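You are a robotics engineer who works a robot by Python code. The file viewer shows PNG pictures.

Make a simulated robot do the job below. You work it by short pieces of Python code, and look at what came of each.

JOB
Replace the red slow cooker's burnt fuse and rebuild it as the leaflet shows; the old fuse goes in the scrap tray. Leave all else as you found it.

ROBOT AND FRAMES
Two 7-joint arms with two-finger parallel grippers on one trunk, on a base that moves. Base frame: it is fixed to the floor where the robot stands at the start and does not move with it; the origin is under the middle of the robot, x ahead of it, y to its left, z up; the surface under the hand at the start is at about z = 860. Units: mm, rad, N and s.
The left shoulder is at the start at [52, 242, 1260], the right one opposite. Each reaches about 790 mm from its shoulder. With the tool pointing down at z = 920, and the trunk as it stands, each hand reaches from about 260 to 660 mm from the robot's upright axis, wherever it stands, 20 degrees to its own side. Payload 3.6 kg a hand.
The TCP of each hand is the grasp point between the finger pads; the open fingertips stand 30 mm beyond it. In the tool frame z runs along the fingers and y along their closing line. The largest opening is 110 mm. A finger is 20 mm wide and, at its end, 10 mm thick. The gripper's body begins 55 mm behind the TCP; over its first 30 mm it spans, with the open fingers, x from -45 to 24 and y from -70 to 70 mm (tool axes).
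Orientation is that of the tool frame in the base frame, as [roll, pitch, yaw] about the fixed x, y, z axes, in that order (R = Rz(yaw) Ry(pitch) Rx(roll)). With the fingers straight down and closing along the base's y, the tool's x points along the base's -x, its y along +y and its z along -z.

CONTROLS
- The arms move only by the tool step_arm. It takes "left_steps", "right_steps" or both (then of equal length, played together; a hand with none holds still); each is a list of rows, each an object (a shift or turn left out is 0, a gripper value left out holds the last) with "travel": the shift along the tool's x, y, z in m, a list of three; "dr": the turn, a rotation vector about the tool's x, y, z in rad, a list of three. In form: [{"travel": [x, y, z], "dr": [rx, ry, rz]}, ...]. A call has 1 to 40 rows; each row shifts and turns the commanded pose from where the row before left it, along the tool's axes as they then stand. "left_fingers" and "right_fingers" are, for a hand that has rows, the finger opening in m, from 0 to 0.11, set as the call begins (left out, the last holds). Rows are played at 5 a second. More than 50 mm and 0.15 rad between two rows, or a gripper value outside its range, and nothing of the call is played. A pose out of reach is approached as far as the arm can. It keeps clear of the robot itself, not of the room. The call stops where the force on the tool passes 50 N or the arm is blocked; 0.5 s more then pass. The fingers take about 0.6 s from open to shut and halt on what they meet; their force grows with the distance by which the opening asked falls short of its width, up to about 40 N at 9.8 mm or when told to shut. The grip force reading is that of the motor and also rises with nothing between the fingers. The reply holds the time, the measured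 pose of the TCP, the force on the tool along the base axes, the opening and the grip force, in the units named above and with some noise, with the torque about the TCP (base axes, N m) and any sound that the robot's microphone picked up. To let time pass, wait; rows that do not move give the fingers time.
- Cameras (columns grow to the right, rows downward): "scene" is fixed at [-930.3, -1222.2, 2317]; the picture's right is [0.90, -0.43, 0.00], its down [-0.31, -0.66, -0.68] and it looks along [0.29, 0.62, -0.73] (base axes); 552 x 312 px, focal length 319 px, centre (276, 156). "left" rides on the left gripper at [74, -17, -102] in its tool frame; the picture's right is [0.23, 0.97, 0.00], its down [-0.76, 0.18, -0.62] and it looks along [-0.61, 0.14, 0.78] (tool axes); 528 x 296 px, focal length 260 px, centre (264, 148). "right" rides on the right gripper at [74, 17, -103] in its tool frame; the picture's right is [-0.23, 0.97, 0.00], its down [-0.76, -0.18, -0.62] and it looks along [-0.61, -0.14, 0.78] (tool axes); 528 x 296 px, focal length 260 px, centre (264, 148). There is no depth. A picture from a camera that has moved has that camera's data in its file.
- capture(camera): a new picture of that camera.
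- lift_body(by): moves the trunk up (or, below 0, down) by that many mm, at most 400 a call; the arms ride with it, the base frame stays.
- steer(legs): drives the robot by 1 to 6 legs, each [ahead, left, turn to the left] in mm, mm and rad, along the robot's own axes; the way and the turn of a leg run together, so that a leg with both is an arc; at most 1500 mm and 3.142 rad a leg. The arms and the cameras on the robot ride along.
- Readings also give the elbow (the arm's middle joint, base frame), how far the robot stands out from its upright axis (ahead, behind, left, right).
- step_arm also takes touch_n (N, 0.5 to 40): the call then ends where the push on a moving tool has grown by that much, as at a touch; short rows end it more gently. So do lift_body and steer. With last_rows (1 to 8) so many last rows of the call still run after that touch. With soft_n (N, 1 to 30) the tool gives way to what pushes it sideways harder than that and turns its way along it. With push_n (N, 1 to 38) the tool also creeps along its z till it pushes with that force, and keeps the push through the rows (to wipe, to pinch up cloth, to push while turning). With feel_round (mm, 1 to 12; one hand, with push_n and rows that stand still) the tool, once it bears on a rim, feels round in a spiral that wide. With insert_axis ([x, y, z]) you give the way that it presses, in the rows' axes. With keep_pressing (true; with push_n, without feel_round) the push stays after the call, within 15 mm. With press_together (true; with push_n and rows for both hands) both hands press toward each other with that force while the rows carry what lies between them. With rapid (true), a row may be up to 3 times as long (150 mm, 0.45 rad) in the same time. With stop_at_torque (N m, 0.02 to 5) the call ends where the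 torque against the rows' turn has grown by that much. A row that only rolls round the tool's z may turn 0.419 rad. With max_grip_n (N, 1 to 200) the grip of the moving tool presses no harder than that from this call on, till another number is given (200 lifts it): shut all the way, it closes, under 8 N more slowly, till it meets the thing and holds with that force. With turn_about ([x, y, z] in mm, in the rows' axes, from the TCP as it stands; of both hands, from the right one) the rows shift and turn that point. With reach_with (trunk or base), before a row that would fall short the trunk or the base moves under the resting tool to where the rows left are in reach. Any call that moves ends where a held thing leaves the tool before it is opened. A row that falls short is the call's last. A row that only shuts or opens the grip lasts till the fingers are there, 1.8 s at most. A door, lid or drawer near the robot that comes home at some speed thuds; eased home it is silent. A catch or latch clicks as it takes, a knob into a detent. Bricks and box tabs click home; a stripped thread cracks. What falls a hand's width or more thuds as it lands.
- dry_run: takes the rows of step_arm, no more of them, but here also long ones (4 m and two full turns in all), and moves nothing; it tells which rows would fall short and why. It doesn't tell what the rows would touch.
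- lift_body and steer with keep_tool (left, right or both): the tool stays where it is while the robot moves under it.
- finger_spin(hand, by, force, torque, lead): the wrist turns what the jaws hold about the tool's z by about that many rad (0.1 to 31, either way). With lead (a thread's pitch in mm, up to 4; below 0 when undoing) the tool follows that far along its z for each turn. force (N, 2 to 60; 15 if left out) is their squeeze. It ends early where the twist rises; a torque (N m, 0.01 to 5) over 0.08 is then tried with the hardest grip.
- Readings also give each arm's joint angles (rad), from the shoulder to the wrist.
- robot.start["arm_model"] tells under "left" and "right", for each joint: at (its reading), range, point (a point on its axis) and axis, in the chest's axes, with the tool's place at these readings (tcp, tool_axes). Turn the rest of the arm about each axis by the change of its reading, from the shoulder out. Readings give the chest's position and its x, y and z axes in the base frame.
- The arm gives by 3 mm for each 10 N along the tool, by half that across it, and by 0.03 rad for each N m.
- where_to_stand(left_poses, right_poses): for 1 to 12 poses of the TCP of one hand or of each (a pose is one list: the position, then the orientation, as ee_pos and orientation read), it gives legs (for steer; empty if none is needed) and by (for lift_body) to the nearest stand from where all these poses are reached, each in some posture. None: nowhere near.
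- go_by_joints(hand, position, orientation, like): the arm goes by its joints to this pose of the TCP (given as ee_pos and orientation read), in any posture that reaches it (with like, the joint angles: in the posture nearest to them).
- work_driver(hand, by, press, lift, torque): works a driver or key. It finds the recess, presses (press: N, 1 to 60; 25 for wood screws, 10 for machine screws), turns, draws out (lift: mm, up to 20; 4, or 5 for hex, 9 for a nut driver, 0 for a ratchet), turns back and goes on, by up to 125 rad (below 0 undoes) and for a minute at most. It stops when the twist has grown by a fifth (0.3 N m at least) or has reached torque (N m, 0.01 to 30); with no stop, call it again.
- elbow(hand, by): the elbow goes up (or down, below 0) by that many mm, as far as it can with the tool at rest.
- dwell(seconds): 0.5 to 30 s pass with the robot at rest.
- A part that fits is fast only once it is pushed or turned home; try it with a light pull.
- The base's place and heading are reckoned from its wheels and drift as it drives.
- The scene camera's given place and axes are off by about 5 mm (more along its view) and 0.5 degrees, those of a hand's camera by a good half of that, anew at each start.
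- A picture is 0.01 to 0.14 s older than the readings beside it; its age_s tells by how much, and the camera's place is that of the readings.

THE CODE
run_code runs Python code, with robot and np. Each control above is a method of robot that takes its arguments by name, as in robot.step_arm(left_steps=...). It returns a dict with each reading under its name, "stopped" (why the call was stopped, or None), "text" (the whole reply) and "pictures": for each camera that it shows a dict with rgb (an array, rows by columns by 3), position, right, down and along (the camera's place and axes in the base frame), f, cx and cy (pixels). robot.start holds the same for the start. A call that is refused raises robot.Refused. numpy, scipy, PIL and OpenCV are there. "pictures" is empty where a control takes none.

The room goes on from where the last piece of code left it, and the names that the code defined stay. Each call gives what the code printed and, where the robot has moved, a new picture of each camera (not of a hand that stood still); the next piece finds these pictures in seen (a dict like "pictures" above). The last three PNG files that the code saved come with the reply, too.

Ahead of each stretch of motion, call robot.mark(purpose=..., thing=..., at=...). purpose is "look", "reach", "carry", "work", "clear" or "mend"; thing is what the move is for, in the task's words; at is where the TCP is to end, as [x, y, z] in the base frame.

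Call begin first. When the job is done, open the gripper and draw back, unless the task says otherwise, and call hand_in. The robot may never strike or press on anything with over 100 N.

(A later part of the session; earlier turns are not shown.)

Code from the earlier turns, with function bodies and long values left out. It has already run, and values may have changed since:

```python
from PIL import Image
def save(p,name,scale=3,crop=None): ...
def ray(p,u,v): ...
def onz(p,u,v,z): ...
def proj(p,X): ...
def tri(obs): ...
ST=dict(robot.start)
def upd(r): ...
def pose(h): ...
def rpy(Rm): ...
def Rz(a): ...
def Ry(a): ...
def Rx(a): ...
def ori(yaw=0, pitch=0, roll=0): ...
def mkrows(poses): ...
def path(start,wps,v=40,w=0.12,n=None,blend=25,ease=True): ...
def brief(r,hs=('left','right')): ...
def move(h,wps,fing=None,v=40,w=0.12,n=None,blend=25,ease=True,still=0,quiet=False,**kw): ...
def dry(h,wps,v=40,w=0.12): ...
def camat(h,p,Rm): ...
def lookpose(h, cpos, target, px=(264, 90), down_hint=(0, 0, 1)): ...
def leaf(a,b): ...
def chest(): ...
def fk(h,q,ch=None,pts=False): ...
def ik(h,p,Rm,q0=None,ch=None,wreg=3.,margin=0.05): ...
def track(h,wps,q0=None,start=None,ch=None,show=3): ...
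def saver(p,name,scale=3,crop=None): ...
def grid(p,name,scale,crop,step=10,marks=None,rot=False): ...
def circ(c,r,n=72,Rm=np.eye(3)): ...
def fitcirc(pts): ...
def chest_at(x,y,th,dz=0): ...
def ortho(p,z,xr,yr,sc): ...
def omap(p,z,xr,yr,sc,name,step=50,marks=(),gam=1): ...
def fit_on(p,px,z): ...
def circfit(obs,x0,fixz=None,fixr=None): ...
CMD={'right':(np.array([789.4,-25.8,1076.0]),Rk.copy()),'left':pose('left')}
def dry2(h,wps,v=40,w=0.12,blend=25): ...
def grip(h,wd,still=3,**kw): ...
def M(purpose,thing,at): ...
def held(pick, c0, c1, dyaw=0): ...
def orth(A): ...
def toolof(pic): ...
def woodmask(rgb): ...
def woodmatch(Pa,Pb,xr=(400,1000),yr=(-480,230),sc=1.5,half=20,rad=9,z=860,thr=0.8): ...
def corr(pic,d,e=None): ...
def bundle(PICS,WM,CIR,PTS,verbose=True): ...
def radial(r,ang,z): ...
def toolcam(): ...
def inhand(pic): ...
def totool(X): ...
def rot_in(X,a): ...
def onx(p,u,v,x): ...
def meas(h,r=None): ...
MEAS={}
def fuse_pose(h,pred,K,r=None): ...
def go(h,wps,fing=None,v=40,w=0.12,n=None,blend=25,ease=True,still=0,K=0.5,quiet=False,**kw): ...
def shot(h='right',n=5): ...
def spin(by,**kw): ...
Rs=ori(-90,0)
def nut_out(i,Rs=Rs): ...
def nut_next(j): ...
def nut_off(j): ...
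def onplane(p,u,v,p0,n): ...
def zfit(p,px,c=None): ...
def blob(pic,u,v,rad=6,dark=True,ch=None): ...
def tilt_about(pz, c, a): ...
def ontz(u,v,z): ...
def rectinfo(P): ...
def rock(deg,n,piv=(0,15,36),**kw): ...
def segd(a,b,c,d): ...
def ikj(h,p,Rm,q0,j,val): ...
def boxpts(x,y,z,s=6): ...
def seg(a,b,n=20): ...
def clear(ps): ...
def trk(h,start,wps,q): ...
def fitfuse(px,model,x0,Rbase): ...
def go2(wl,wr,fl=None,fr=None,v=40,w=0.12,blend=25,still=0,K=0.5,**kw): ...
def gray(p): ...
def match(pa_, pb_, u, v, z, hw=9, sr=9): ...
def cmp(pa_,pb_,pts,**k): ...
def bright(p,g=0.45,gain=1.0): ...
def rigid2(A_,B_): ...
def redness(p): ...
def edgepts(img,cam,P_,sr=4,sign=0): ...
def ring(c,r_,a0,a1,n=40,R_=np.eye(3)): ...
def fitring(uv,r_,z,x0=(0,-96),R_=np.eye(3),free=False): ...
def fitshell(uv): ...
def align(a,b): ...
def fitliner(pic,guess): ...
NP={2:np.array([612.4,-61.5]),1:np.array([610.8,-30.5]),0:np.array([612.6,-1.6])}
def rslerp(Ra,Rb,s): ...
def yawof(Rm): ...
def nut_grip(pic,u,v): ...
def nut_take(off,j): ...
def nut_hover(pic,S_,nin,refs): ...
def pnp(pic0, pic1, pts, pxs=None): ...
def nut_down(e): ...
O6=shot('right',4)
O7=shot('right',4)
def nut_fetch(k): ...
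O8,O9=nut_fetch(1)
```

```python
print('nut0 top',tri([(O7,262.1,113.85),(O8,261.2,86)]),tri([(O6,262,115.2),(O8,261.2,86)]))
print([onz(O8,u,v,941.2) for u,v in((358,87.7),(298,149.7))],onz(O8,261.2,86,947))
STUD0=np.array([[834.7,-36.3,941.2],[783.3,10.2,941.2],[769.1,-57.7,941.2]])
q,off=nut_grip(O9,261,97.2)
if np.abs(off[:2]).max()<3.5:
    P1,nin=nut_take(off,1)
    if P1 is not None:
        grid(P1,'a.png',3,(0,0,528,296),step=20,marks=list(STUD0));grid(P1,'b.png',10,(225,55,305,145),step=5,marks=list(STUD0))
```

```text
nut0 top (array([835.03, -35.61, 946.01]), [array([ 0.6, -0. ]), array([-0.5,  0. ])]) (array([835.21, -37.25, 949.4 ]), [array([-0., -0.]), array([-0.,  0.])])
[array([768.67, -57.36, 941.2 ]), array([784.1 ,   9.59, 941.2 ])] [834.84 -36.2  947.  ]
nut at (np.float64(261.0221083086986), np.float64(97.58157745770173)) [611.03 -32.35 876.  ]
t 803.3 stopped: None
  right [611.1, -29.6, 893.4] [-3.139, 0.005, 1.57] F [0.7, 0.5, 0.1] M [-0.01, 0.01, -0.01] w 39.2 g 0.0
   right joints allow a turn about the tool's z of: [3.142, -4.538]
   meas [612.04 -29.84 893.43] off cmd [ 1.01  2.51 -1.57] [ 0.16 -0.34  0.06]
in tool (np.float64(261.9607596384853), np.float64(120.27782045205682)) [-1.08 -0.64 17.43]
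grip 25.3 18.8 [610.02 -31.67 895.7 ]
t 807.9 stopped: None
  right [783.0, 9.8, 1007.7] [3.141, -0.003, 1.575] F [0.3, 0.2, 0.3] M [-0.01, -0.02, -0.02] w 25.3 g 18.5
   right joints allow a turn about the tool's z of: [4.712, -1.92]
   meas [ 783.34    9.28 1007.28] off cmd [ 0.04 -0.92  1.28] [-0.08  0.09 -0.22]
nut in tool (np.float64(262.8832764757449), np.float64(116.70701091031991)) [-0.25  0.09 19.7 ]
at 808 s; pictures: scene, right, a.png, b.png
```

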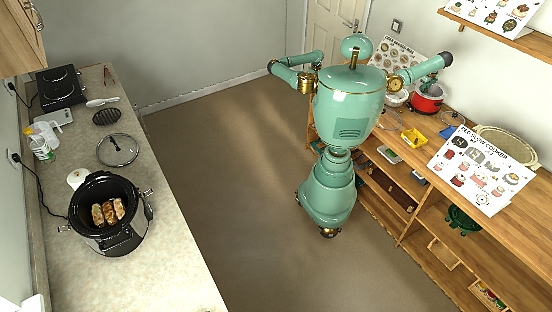

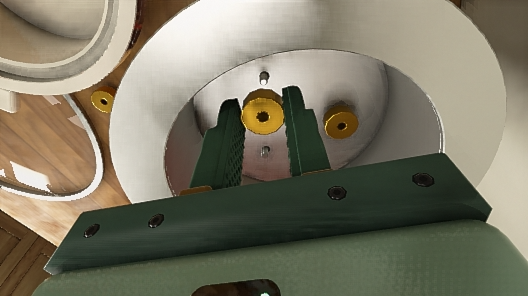

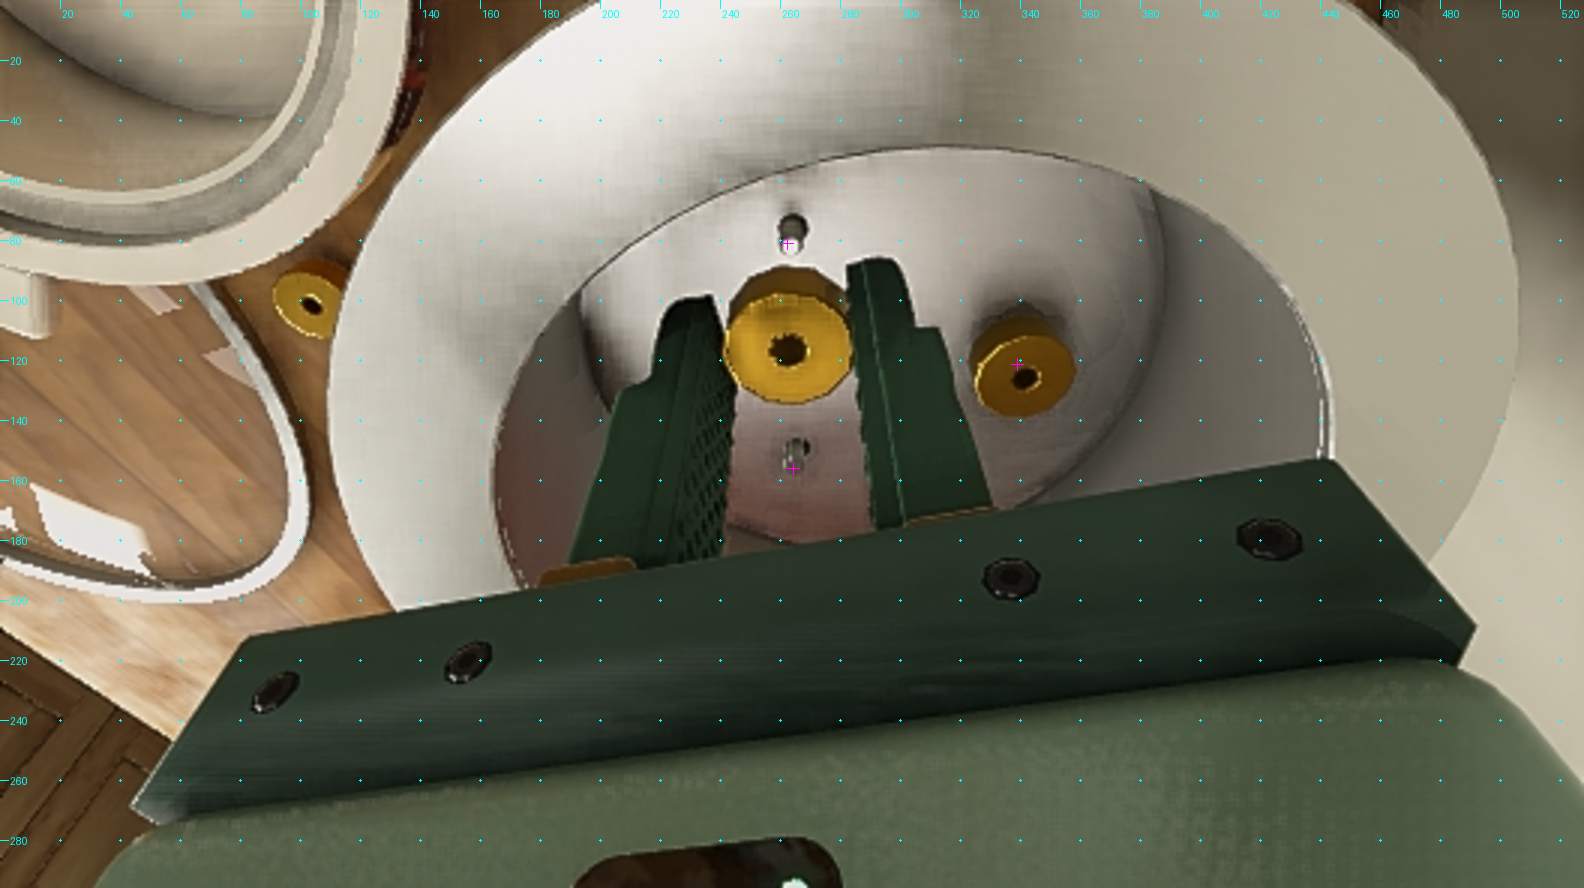

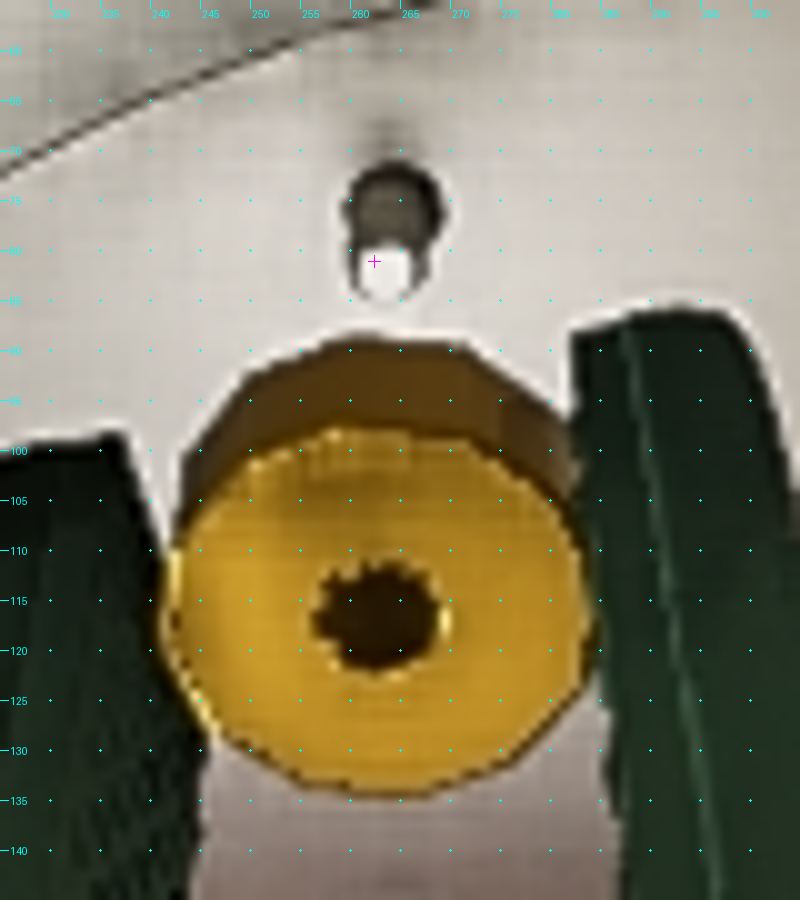

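```python
S1_=onz(P1,263.6,82.2,941.2);print(S1_,onz(P1,*blob(P1,341.5,125.5,rad=6),947),onz(P1,264,155.5,941.2))
def nut_hover(pic,S_,nin,refs,ff=(0,-1.2,0.8)):
    pt,Rt_=pic['tool'];CMD['right']=MEAS['right']
    tg=np.r_[S_[:2],945]-Rs@(nin+[0,0,16])+ff
    r=go('right',[(tg+[0,0,10],Rs),(tg,Rs)],v=6,blend=3,still=2)
    q=shot('right',4);o=cmp(pic,q,refs,hw=8,sr=6);sh=np.mean([Y-X for X,Y,c in o if c>0.8],0)
    pt,Rt_=q['tool'];nb=pt+Rt_@(nin+[0,0,16]);e=(S_+sh-nb)[:2];print('stud minus nut',e,'nut bottom z',nb[2])
    return q,e
P2,e=nut_hover(P1,S1_,nin,[(341.5,125.5,947),(265,151,935)])
grid(P2,'a.png',4,(130,30,430,220),step=10)
```

```text
[783.9    9.24 941.2 ] [835.06 -37.19 947.  ] [768.88 -56.99 941.2 ]
t 809.8 stopped: None
  right [781.8, 10.7, 981.7] [-3.141, 0.0, 1.565] F [0.8, -0.6, -0.8] M [-0.01, -0.03, 0.02] w 25.3 g 18.3
   right joints allow a turn about the tool's z of: [4.887, -1.92]
   meas [782.89  10.46 981.61] off cmd [-0.93  2.17  0.11] [0.05 0.04 0.32]
   (341.5, 125.5, 947) [835.07 -36.41] shift [0.22 0.66] 0.94
   (265, 151, 935) [769.76 -57.15] shift [0.53 1.34] 0.71
stud minus nut [ 1.18 -0.34] nut bottom z 945.9137178042309
at 810 s; pictures: scene, right, a.png
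```

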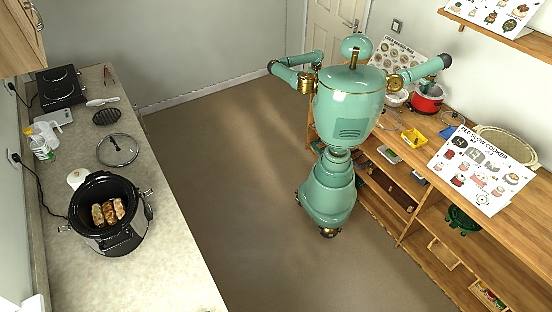

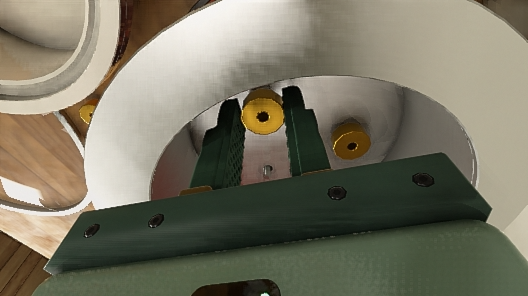

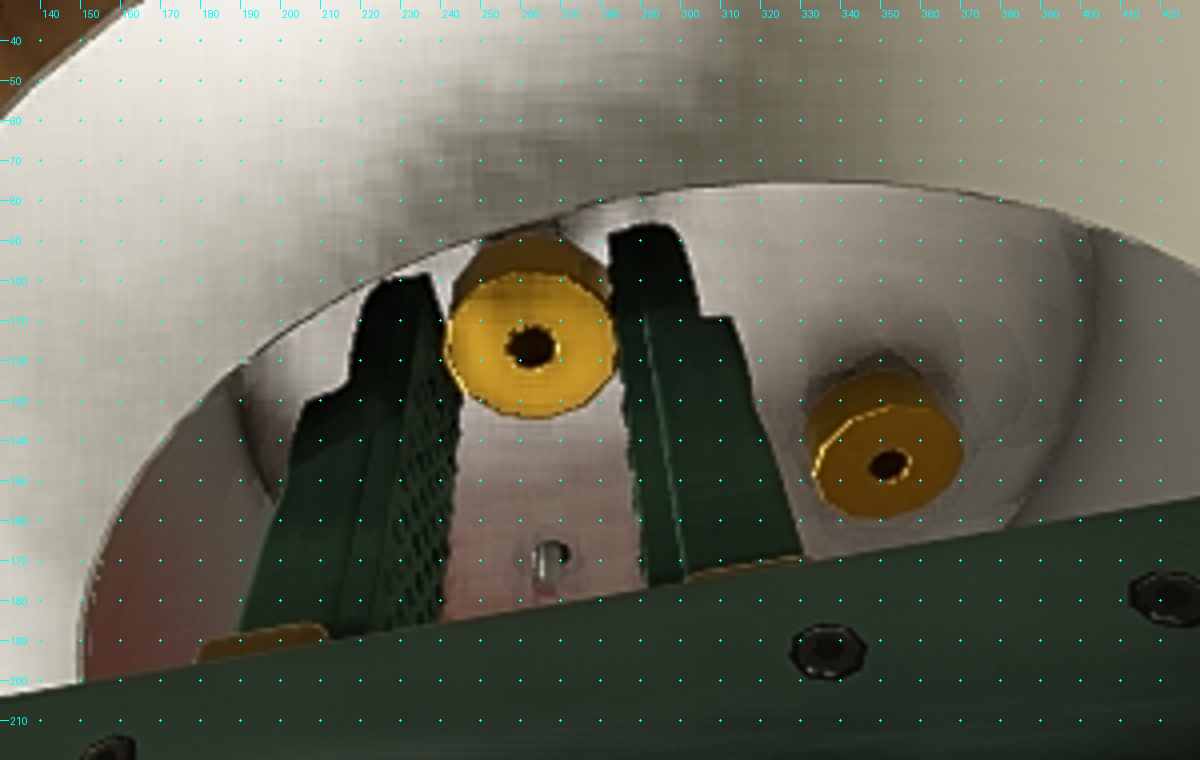

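```python
r=nut_down(np.array([1.3,-0.1]))
P3=shot('right',3);grid(P3,'a.png',4,(130,30,430,220),step=10);print(blob(P3,262,116,rad=8))
```

```text
t 812.0 stopped: stopped in row 9 (right hand): the force on the tool changed by as much as was asked; the commanded pose now lies on the row's line, as far along as the tool got
  right [784.5, 10.8, 973.3] [-3.141, -0.002, 1.565] F [0.5, 1.6, -1.5] M [0.02, 0.05, 0.02] w 25.3 g 18.2
   right joints allow a turn about the tool's z of: [4.887, -1.92] | stopped in row 9 (right hand): the force on the tool changed by as much as was asked; the commanded pose now lies on the row's line, as far along as the tool got
[784.71  10.7  972.84]
(np.float64(262.83485355979894), np.float64(116.20911343932993))
at 812 s; pictures: scene, right, a.png
```

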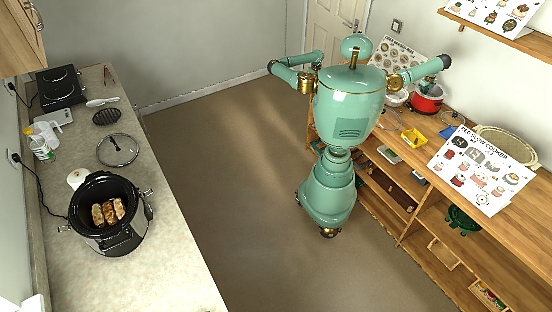

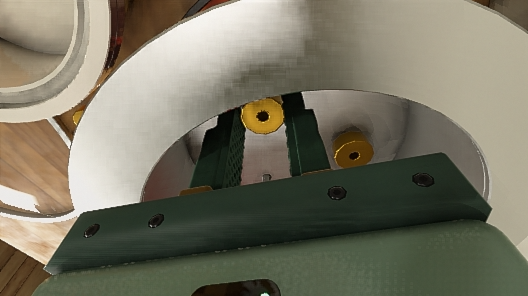

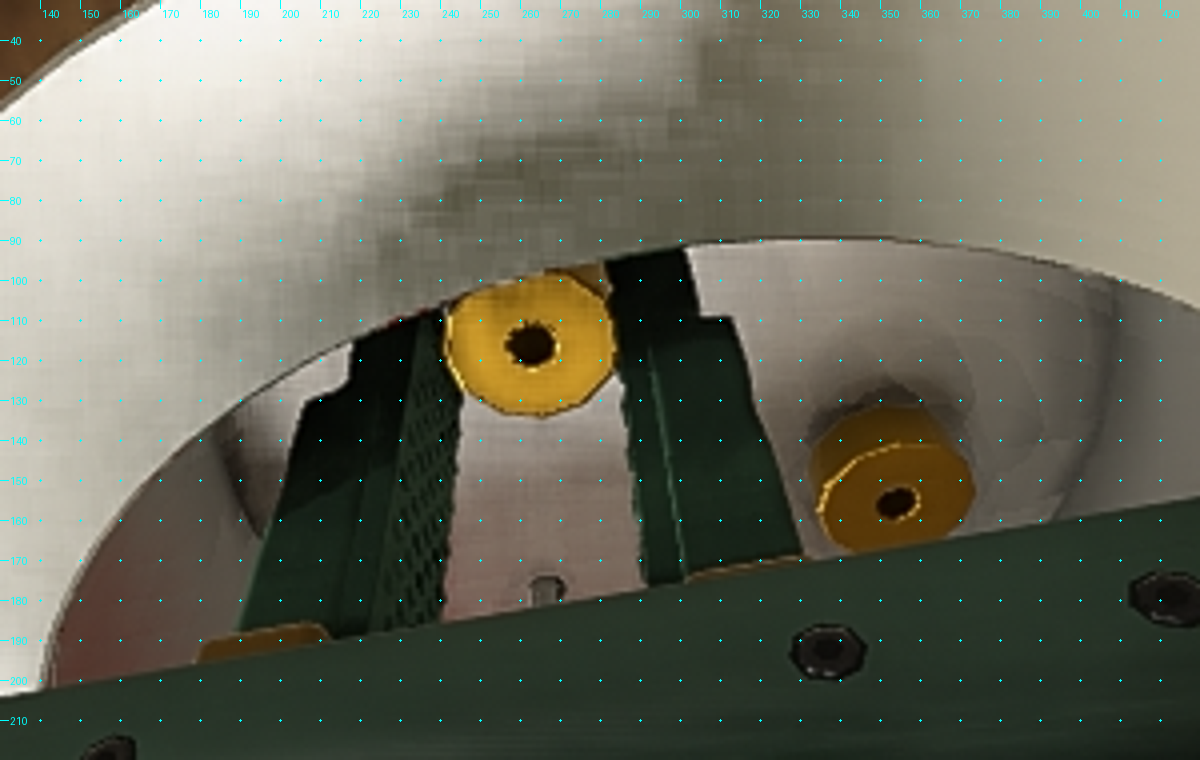

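```python
def nut_on(r):
    p0,R0=MEAS['right'];CMD['right']=MEAS['right'];F_=np.array(r['right_contact_force'])
    M('work','screw the brass nut down',np.r_[p0[:2],968])
    r=go('right',[(p0+np.r_[0.18*F_[:2],0],R0)],n=1,still=3,push_n=3);print(r.get('right_mean force'))
    tot=0
    for k in range(3):
        r=spin(31,force=15,torque=0.3,lead=1.0);tot+=r.get('fingers rolled',0) or 0
        q=shot('right',3);print('yaw',yawof(MEAS['right'][1]),'nut px',blob(q,262,115,rad=8),tot)
        if r['stopped'] or tot>34: break
    return q
P4=nut_on(r);grid(P4,'a.png',3,(0,0,528,296),step=20)
```

```text
t 813.0 stopped: None
  right [784.4, 10.8, 973.2] [-3.141, -0.002, 1.565] F [0.3, 1.4, 3.6] M [0.03, 0.03, 0.03] w 25.3 g 18.3
   right joints allow a turn about the tool's z of: [4.887, -1.92]
   meas [784.66  10.65 972.78] off cmd [-0.14 -0.33 -0.06] [-0.02  0.   -0.01]
[0.4, 0.92, 2.9]
t 873.7 stopped: None
  right [784.5, 10.0, 967.9] [3.131, 0.007, -2.983] F [0.0, 0.0, -0.3] M [-0.02, -0.02, -0.03] w 39.1 g 0.1
   fingers rolled: 20.246 | strokes: 7
   meas [784.69   9.92 968.73] [-0.906, 2.506, -0.632, 1.405, 0.209, 0.77, 2.759]
yaw 9.04008399312269 nut px (np.float64(262.0462509508303), np.float64(114.81019717443145)) 20.246
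t 937.1 stopped: None
  right [784.1, 10.1, 969.3] [3.14, 0.014, -2.98] F [0.0, -0.1, -0.1] M [0.01, -0.04, 0.01] w 39.1 g 0.2
   fingers rolled: 15.708 | strokes: 6
   meas [784.37   9.7  969.49] [-0.942, 2.553, -0.675, 1.412, 0.321, 0.791, 2.679]
yaw 9.229437601835684 nut px (np.float64(261.941368392602), np.float64(113.49517355882467)) 35.954
at 937 s; pictures: scene, right, a.png
```

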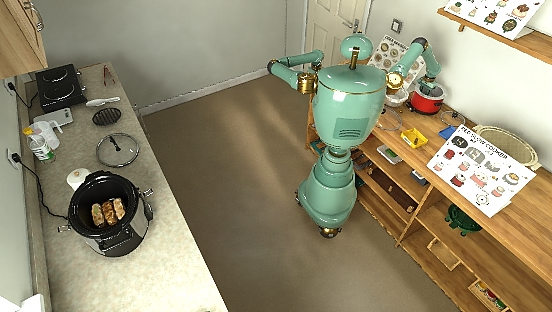

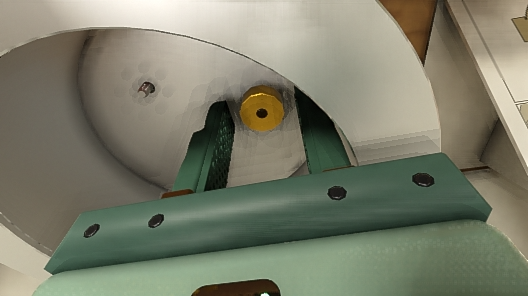

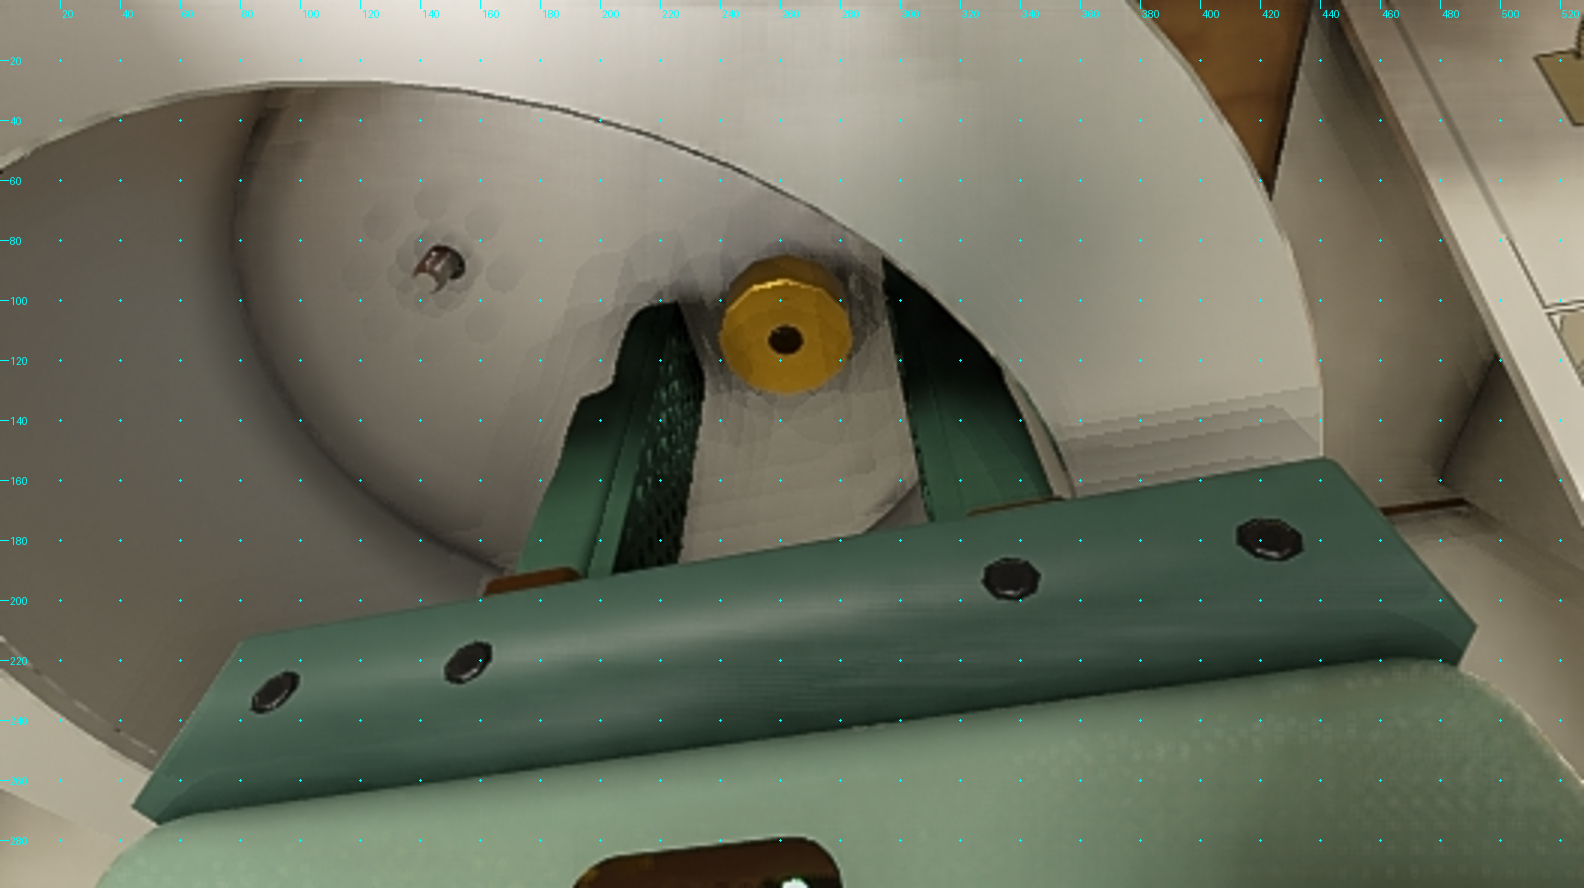

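```python
p0,R0=MEAS['right'];CMD['right']=MEAS['right']
y0=yawof(R0)-360;R1_=ori(y0+50)
o_=ontz(261.94,113.5,22.6);c_=p0+R0@o_;print(o_,c_)
tg=np.r_[c_[:2],967.0]
M('work','tighten the brass nut',tg)
r=go('right',[(tg,R1_)],w=0.14,still=1)
Q1=shot('right',3)
r=grip('right',0,still=5,max_grip_n=200)
Q2=shot('right',3)
r=upd(robot.step_arm(right_steps=[{'dr':[0,0,0.04]}]*18,stop_at_torque=0.3));fuse_pose('right',CMD['right'],1,r);brief(r,('right',));print(yawof(MEAS['right'][1])-360-(y0+50))
Q3=shot('right',3)
ims=[np.asarray(q['rgb']).astype(np.uint8)[70:150,220:305] for q in (P4,Q1,Q2,Q3)]
Image.fromarray(np.hstack(ims)).resize((85*4*4,80*4),Image.BICUBIC).save('a.png')
```

```text
[ 0.25 -0.37 22.6 ] [784.48   9.4  946.89]
t 939.0 stopped: None
  right [783.9, 10.7, 966.9] [-3.142, 0.003, -2.11] F [0.0, -0.3, 0.0] M [0.02, 0.02, -0.03] w 39.1 g 0.0
   right joints allow a turn about the tool's z of: [1.222, -5.585]
   meas [784.24  10.86 967.15] off cmd [-0.24  1.45  0.15] [-0.02 -0.2   0.14]
t 940.4 stopped: None
  right [784.2, 10.3, 966.9] [3.14, 0.007, -2.109] F [1.9, -0.1, 1.2] M [0.06, 0.16, 0.07] w 24.8 g 39.8
   right joints allow a turn about the tool's z of: [1.222, -5.585]
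   meas [784.51  10.51 967.14] off cmd [0.15 0.38 0.06] [-0.03 -0.24  0.02]
t 941.7 stopped: stopped in row 3 (right hand): the torque grew by the amount asked; the commanded pose is now the measured one
  right [784.3, 10.4, 966.9] [-3.141, 0.001, -2.19] F [-2.1, 0.4, 1.8] M [-0.05, 0.08, -0.09] w 24.8 g 39.7
   right joints allow a turn about the tool's z of: [1.047, -5.76] | stopped in row 3 (right hand): the torque grew by the amount asked; the commanded pose is now the measured one
-364.6940357755601
at 942 s; pictures: scene, right, a.png
```

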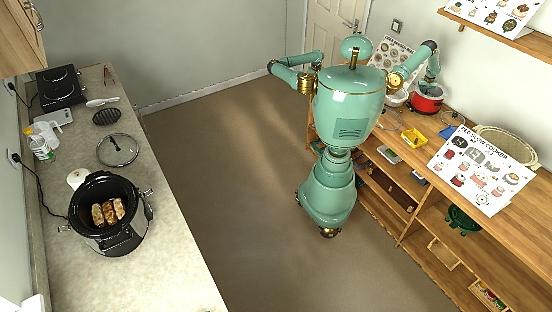

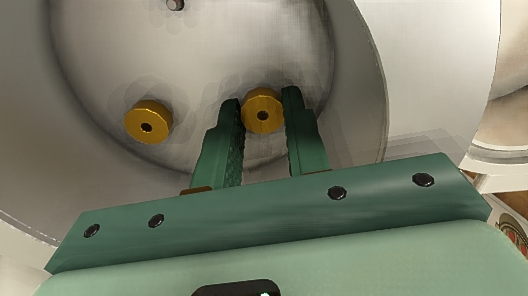

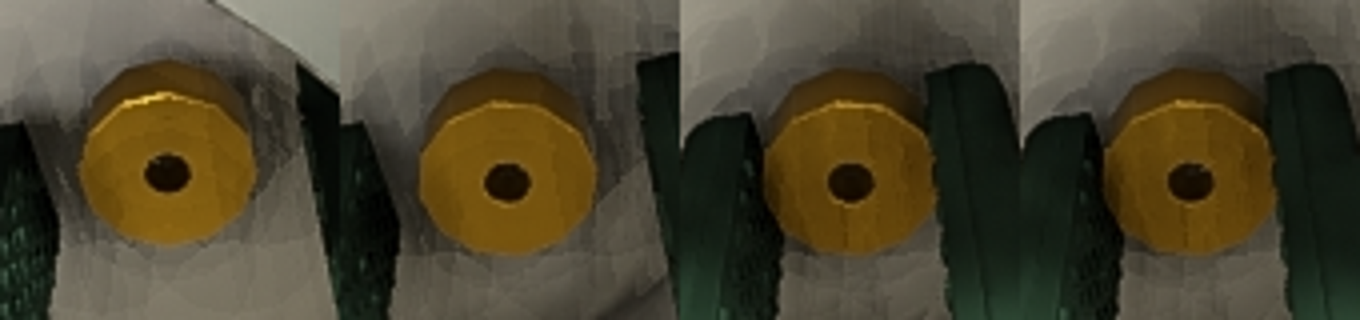

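```python
for q in (Q1,Q2,Q3):
    uv=blob(q,*proj(q,[835,-36.3,947]),rad=7);a=onz(q,*uv,947);uv2=blob(q,262.5,115.5,rad=8);b=onz(q,*uv2,947)
    print(np.round(uv,1),a,b,np.degrees(np.arctan2(a[1]-b[1],a[0]-b[0])),np.linalg.norm(a-b))
for q,n_ in((Q2,'a.png'),(Q3,'b.png')): grid(bright(q,0.8,1.5),n_,14,(232,82,294,142),step=10)
```

```text
[142.3 119.5] [835.81 -35.88 947.  ] [784.45  10.53 947.  ] -42.10271666307036 69.22391603385945
[143.1 119.3] [835.67 -35.9  947.  ] [784.41  10.54 947.  ] -42.17399818667026 69.17280677706064
[146.5 127.3] [835.57 -35.78 947.  ] [784.21  10.5  947.  ] -42.01571070622114 69.14104103552113
at 942 s; pictures: a.png, b.png
```

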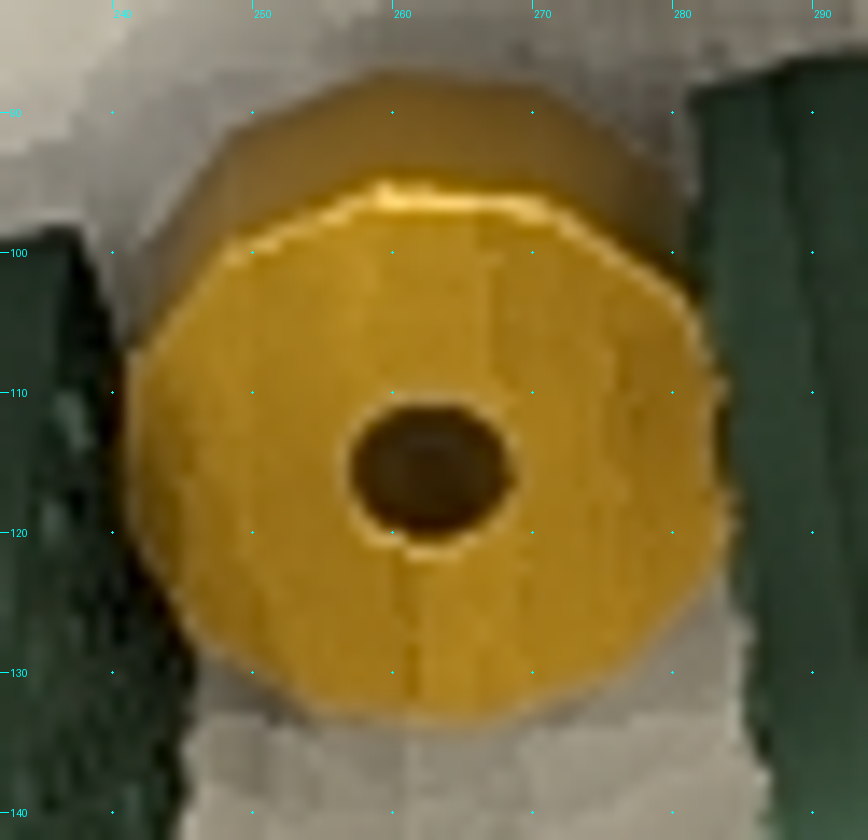

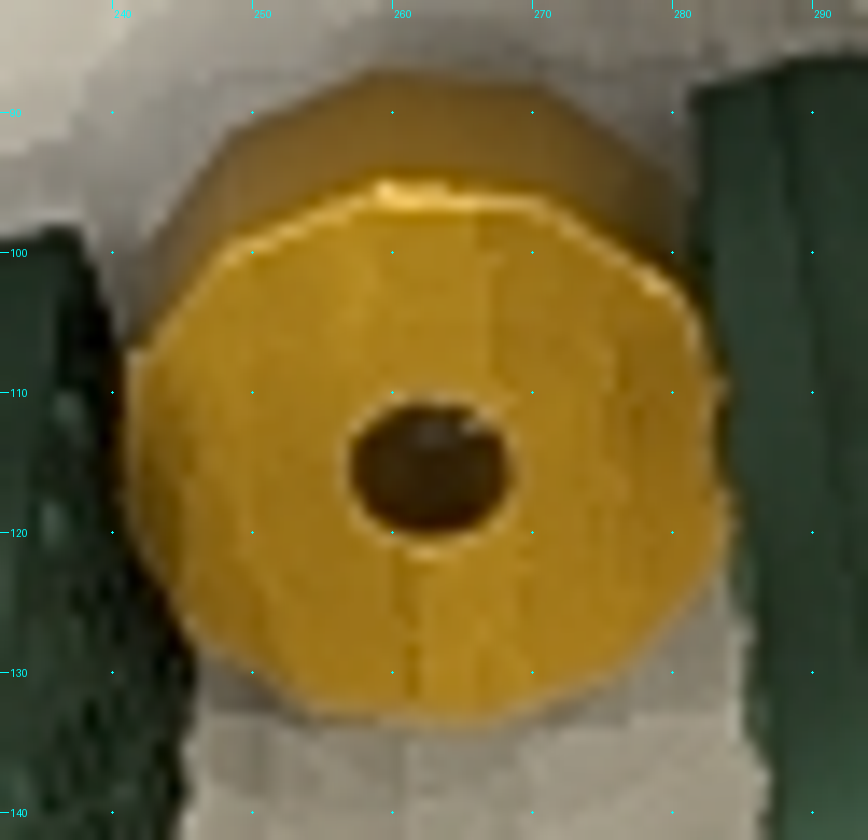

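```python
ya=yawof(MEAS['right'][1])
r=upd(robot.step_arm(right_steps=[{'dr':[0,0,0.02]}]*25,stop_at_torque=0.25));fuse_pose('right',CMD['right'],1,r);brief(r,('right',));print(yawof(MEAS['right'][1])-ya)
Q4=shot('right',3);grid(bright(Q4,0.8,1.5),'a.png',14,(232,82,294,142),step=10)
```

```text
t 942.5 stopped: stopped in row 3 (right hand): the torque grew by the amount asked; the commanded pose is now the measured one
  right [784.3, 10.3, 966.9] [-3.141, 0.002, -2.2] F [-1.7, 0.7, 1.9] M [-0.1, -0.16, -0.14] w 24.8 g 40.3
   right joints allow a turn about the tool's z of: [1.047, -5.76] | stopped in row 3 (right hand): the torque grew by the amount asked; the commanded pose is now the measured one
-0.5794839274638548
at 943 s; pictures: scene, a.png
```

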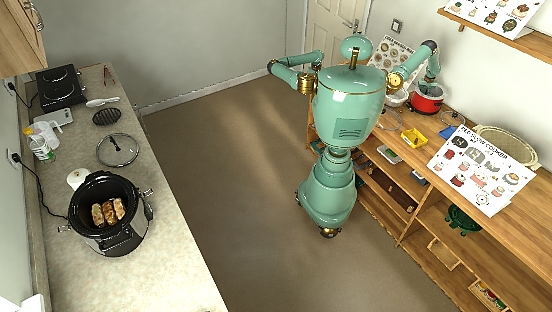

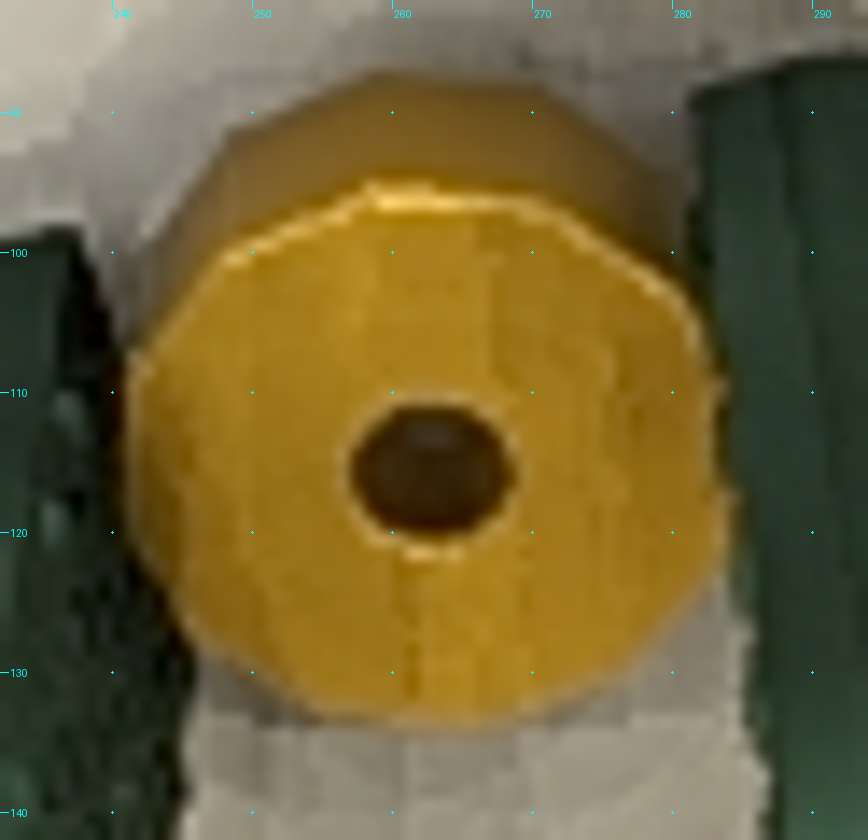

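```python
M('clear','brass nut',np.r_[CMD['right'][0][:2],1062])
r=grip('right',39,still=3,quiet=True)
R8,R9=nut_fetch(0)
grid(R8,'a.png',3,(0,0,528,296),step=20);grid(R9,'b.png',6,(190,0,340,140),step=10,marks=[np.r_[NP[0],876]])
```

```text
yaw -306.0440821011883
t 951.2 stopped: None
  right [610.0, -4.2, 917.9] [-3.14, -0.006, 1.576] F [-0.1, -1.1, -0.6] M [0.0, -0.05, -0.03] w 39.9 g 0.0
   right joints allow a turn about the tool's z of: [3.142, -3.142]
   meas [610.92  -4.43 916.86] off cmd [-1.68 -2.83 -1.14] [ 0.15  0.26 -0.31]
at 951 s; pictures: scene, right, a.png, b.png
```

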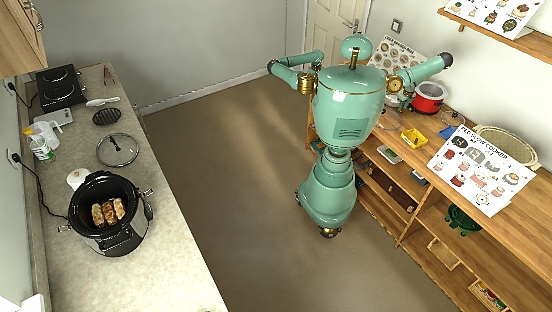

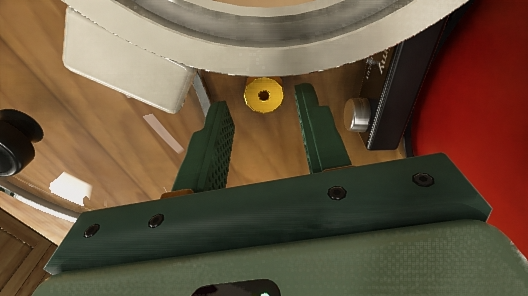

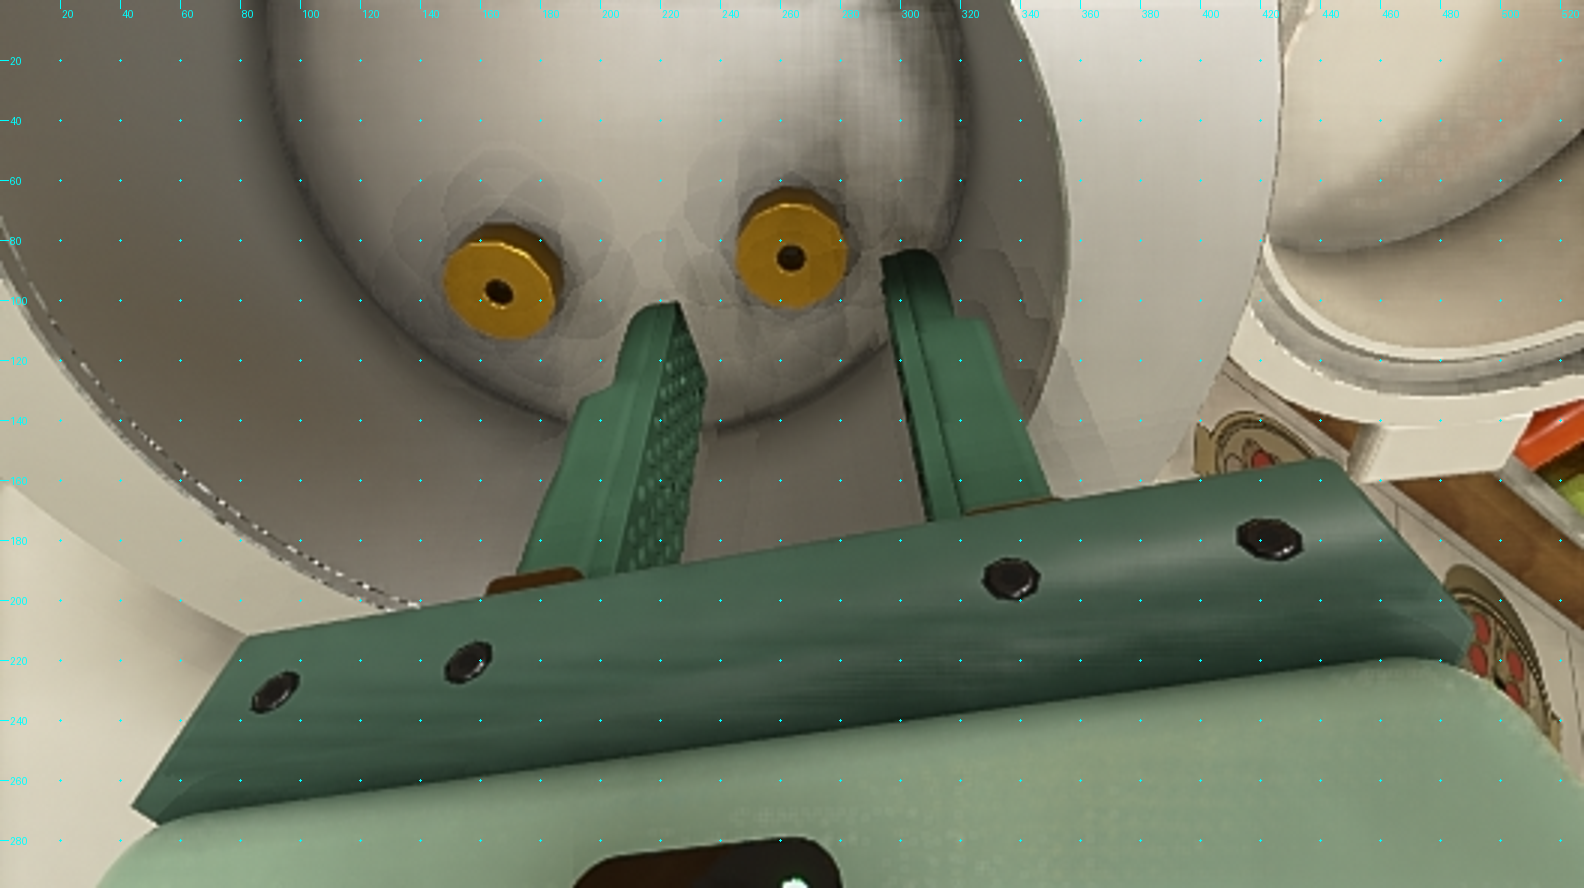

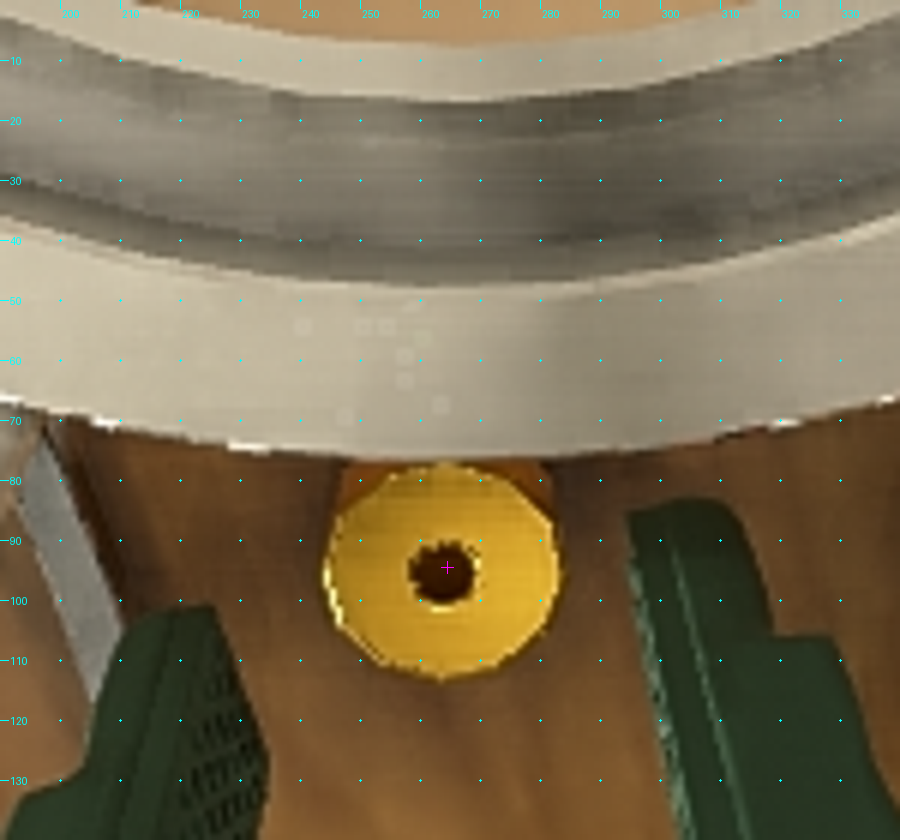

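```python
print('crock handle corner',onz(R9,178,113,930),onz(R9,195,72,934))
def nut_grip(pic,u,v,ff=(0,-1.3,0.5)):
    uv=blob(pic,u,v,rad=7);X=onz(pic,*uv,876);print('nut at',uv,X)
    CMD['right']=MEAS['right'];tg=np.r_[X[:2],895]+ff
    r=go('right',[(tg+[0,0,8],Rs),(tg,Rs)],v=5,blend=3,still=2,touch_n=4)
    q=shot('right',3);uv=blob(q,262,116,rad=8);print('in tool',uv,ontz(*uv,MEAS['right'][0][2]-876))
    return q,ontz(*uv,MEAS['right'][0][2]-876),r
q,off,r=nut_grip(R9,264,95.3)
grid(q,'c.png',3,(0,0,528,296),step=20)
```

```text
crock handle corner [581.17  24.47 930.  ] [596.47  40.97 934.  ]
nut at (np.float64(263.823667214012), np.float64(95.6329064039409)) [611.97  -2.18 876.  ]
t 953.0 stopped: None
  right [611.1, -1.7, 896.7] [3.139, 0.007, 1.578] F [0.1, -0.8, 1.2] M [0.01, 0.02, 0.0] w 39.9 g 0.0
   right joints allow a turn about the tool's z of: [3.142, -4.538]
   meas [611.97  -1.84 897.54] off cmd [0.   1.64 2.04] [-0.17 -0.36 -0.36]
in tool (np.float64(261.86507632368915), np.float64(115.35249409209939)) [-0.32 -0.54 21.54]
at 953 s; pictures: scene, right, c.png
```

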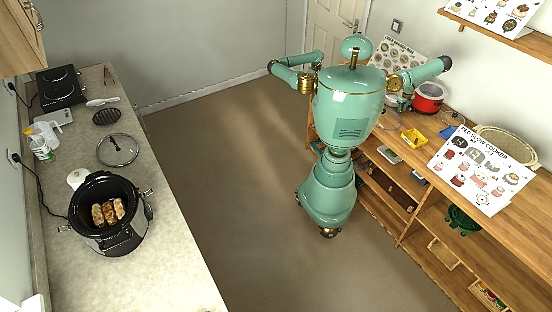

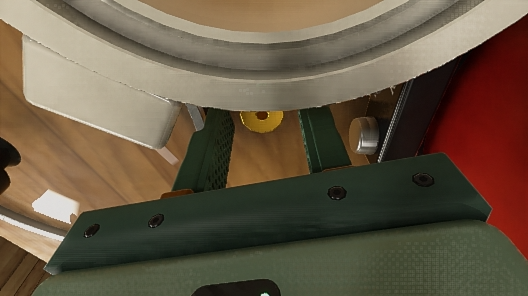

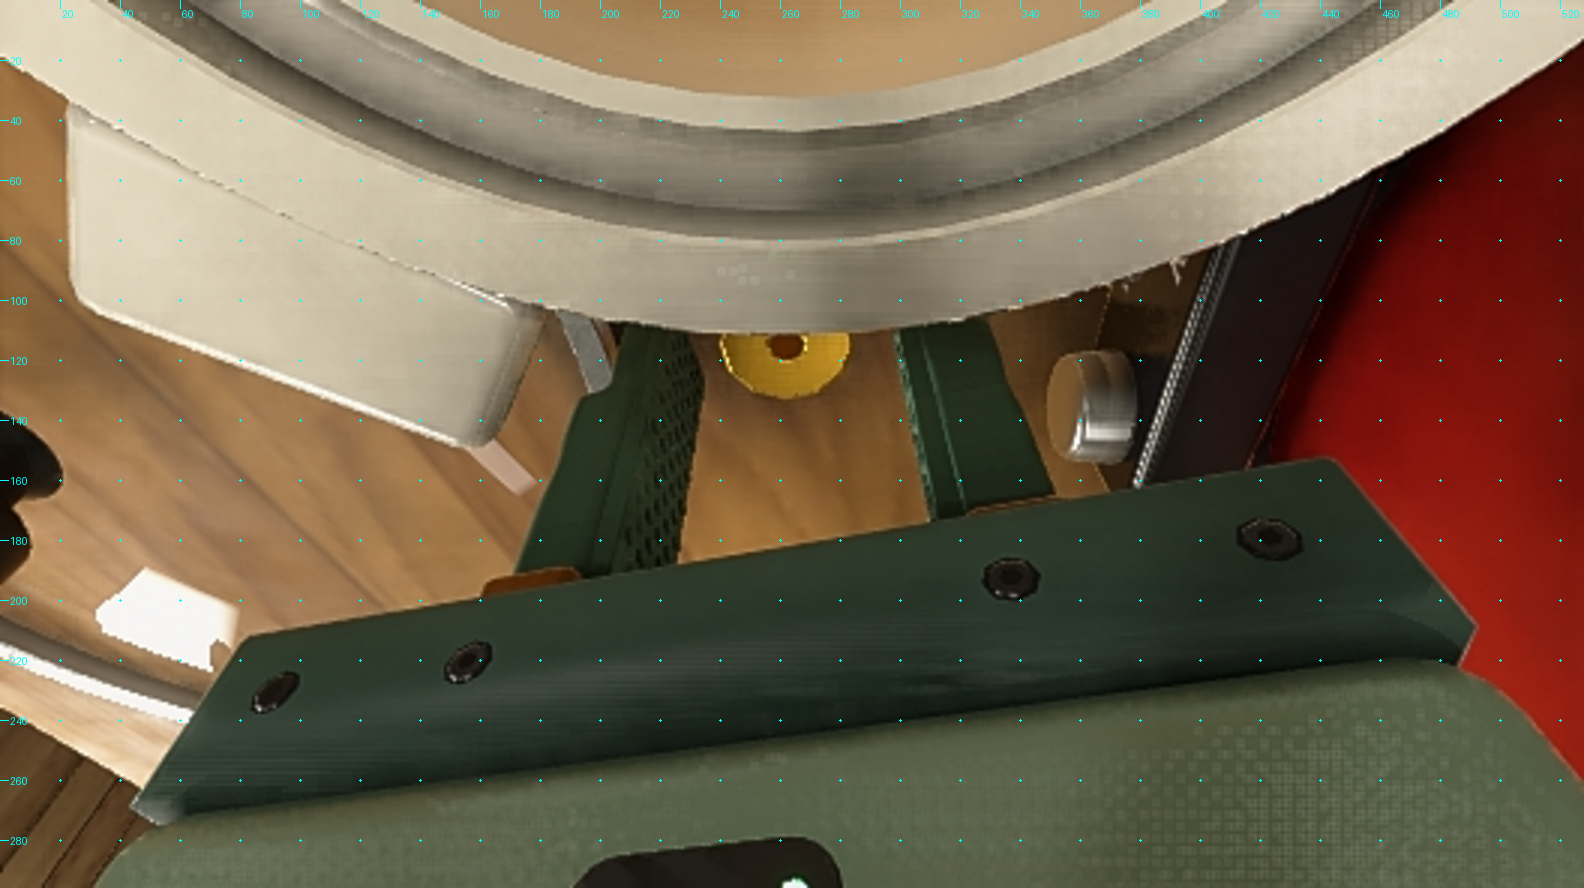

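```python
off=np.array([-0.1,-0.5,0])
S2p,nin=nut_take(off,2)
if S2p is not None:
    grid(S2p,'a.png',3,(0,0,528,296),step=20,marks=list(STUD0));grid(S2p,'b.png',10,(225,55,305,145),step=5,marks=list(STUD0))
```

```text
grip 23.9 17.2 [611.44  -3.52 895.78]
t 957.6 stopped: None
  right [767.6, -60.2, 1007.0] [-3.138, -0.001, 1.567] F [-0.1, 0.6, 0.3] M [0.01, 0.0, 0.0] w 23.8 g 17.2
   right joints allow a turn about the tool's z of: [5.061, -1.92]
   meas [ 768.11  -60.73 1006.89] off cmd [-0.99 -3.03  0.89] [ 0.16 -0.03  0.21]
nut in tool (np.float64(262.50611213944165), np.float64(116.32820453493753)) [-0.01 -0.08 19.78]
at 958 s; pictures: scene, right, a.png, b.png
```

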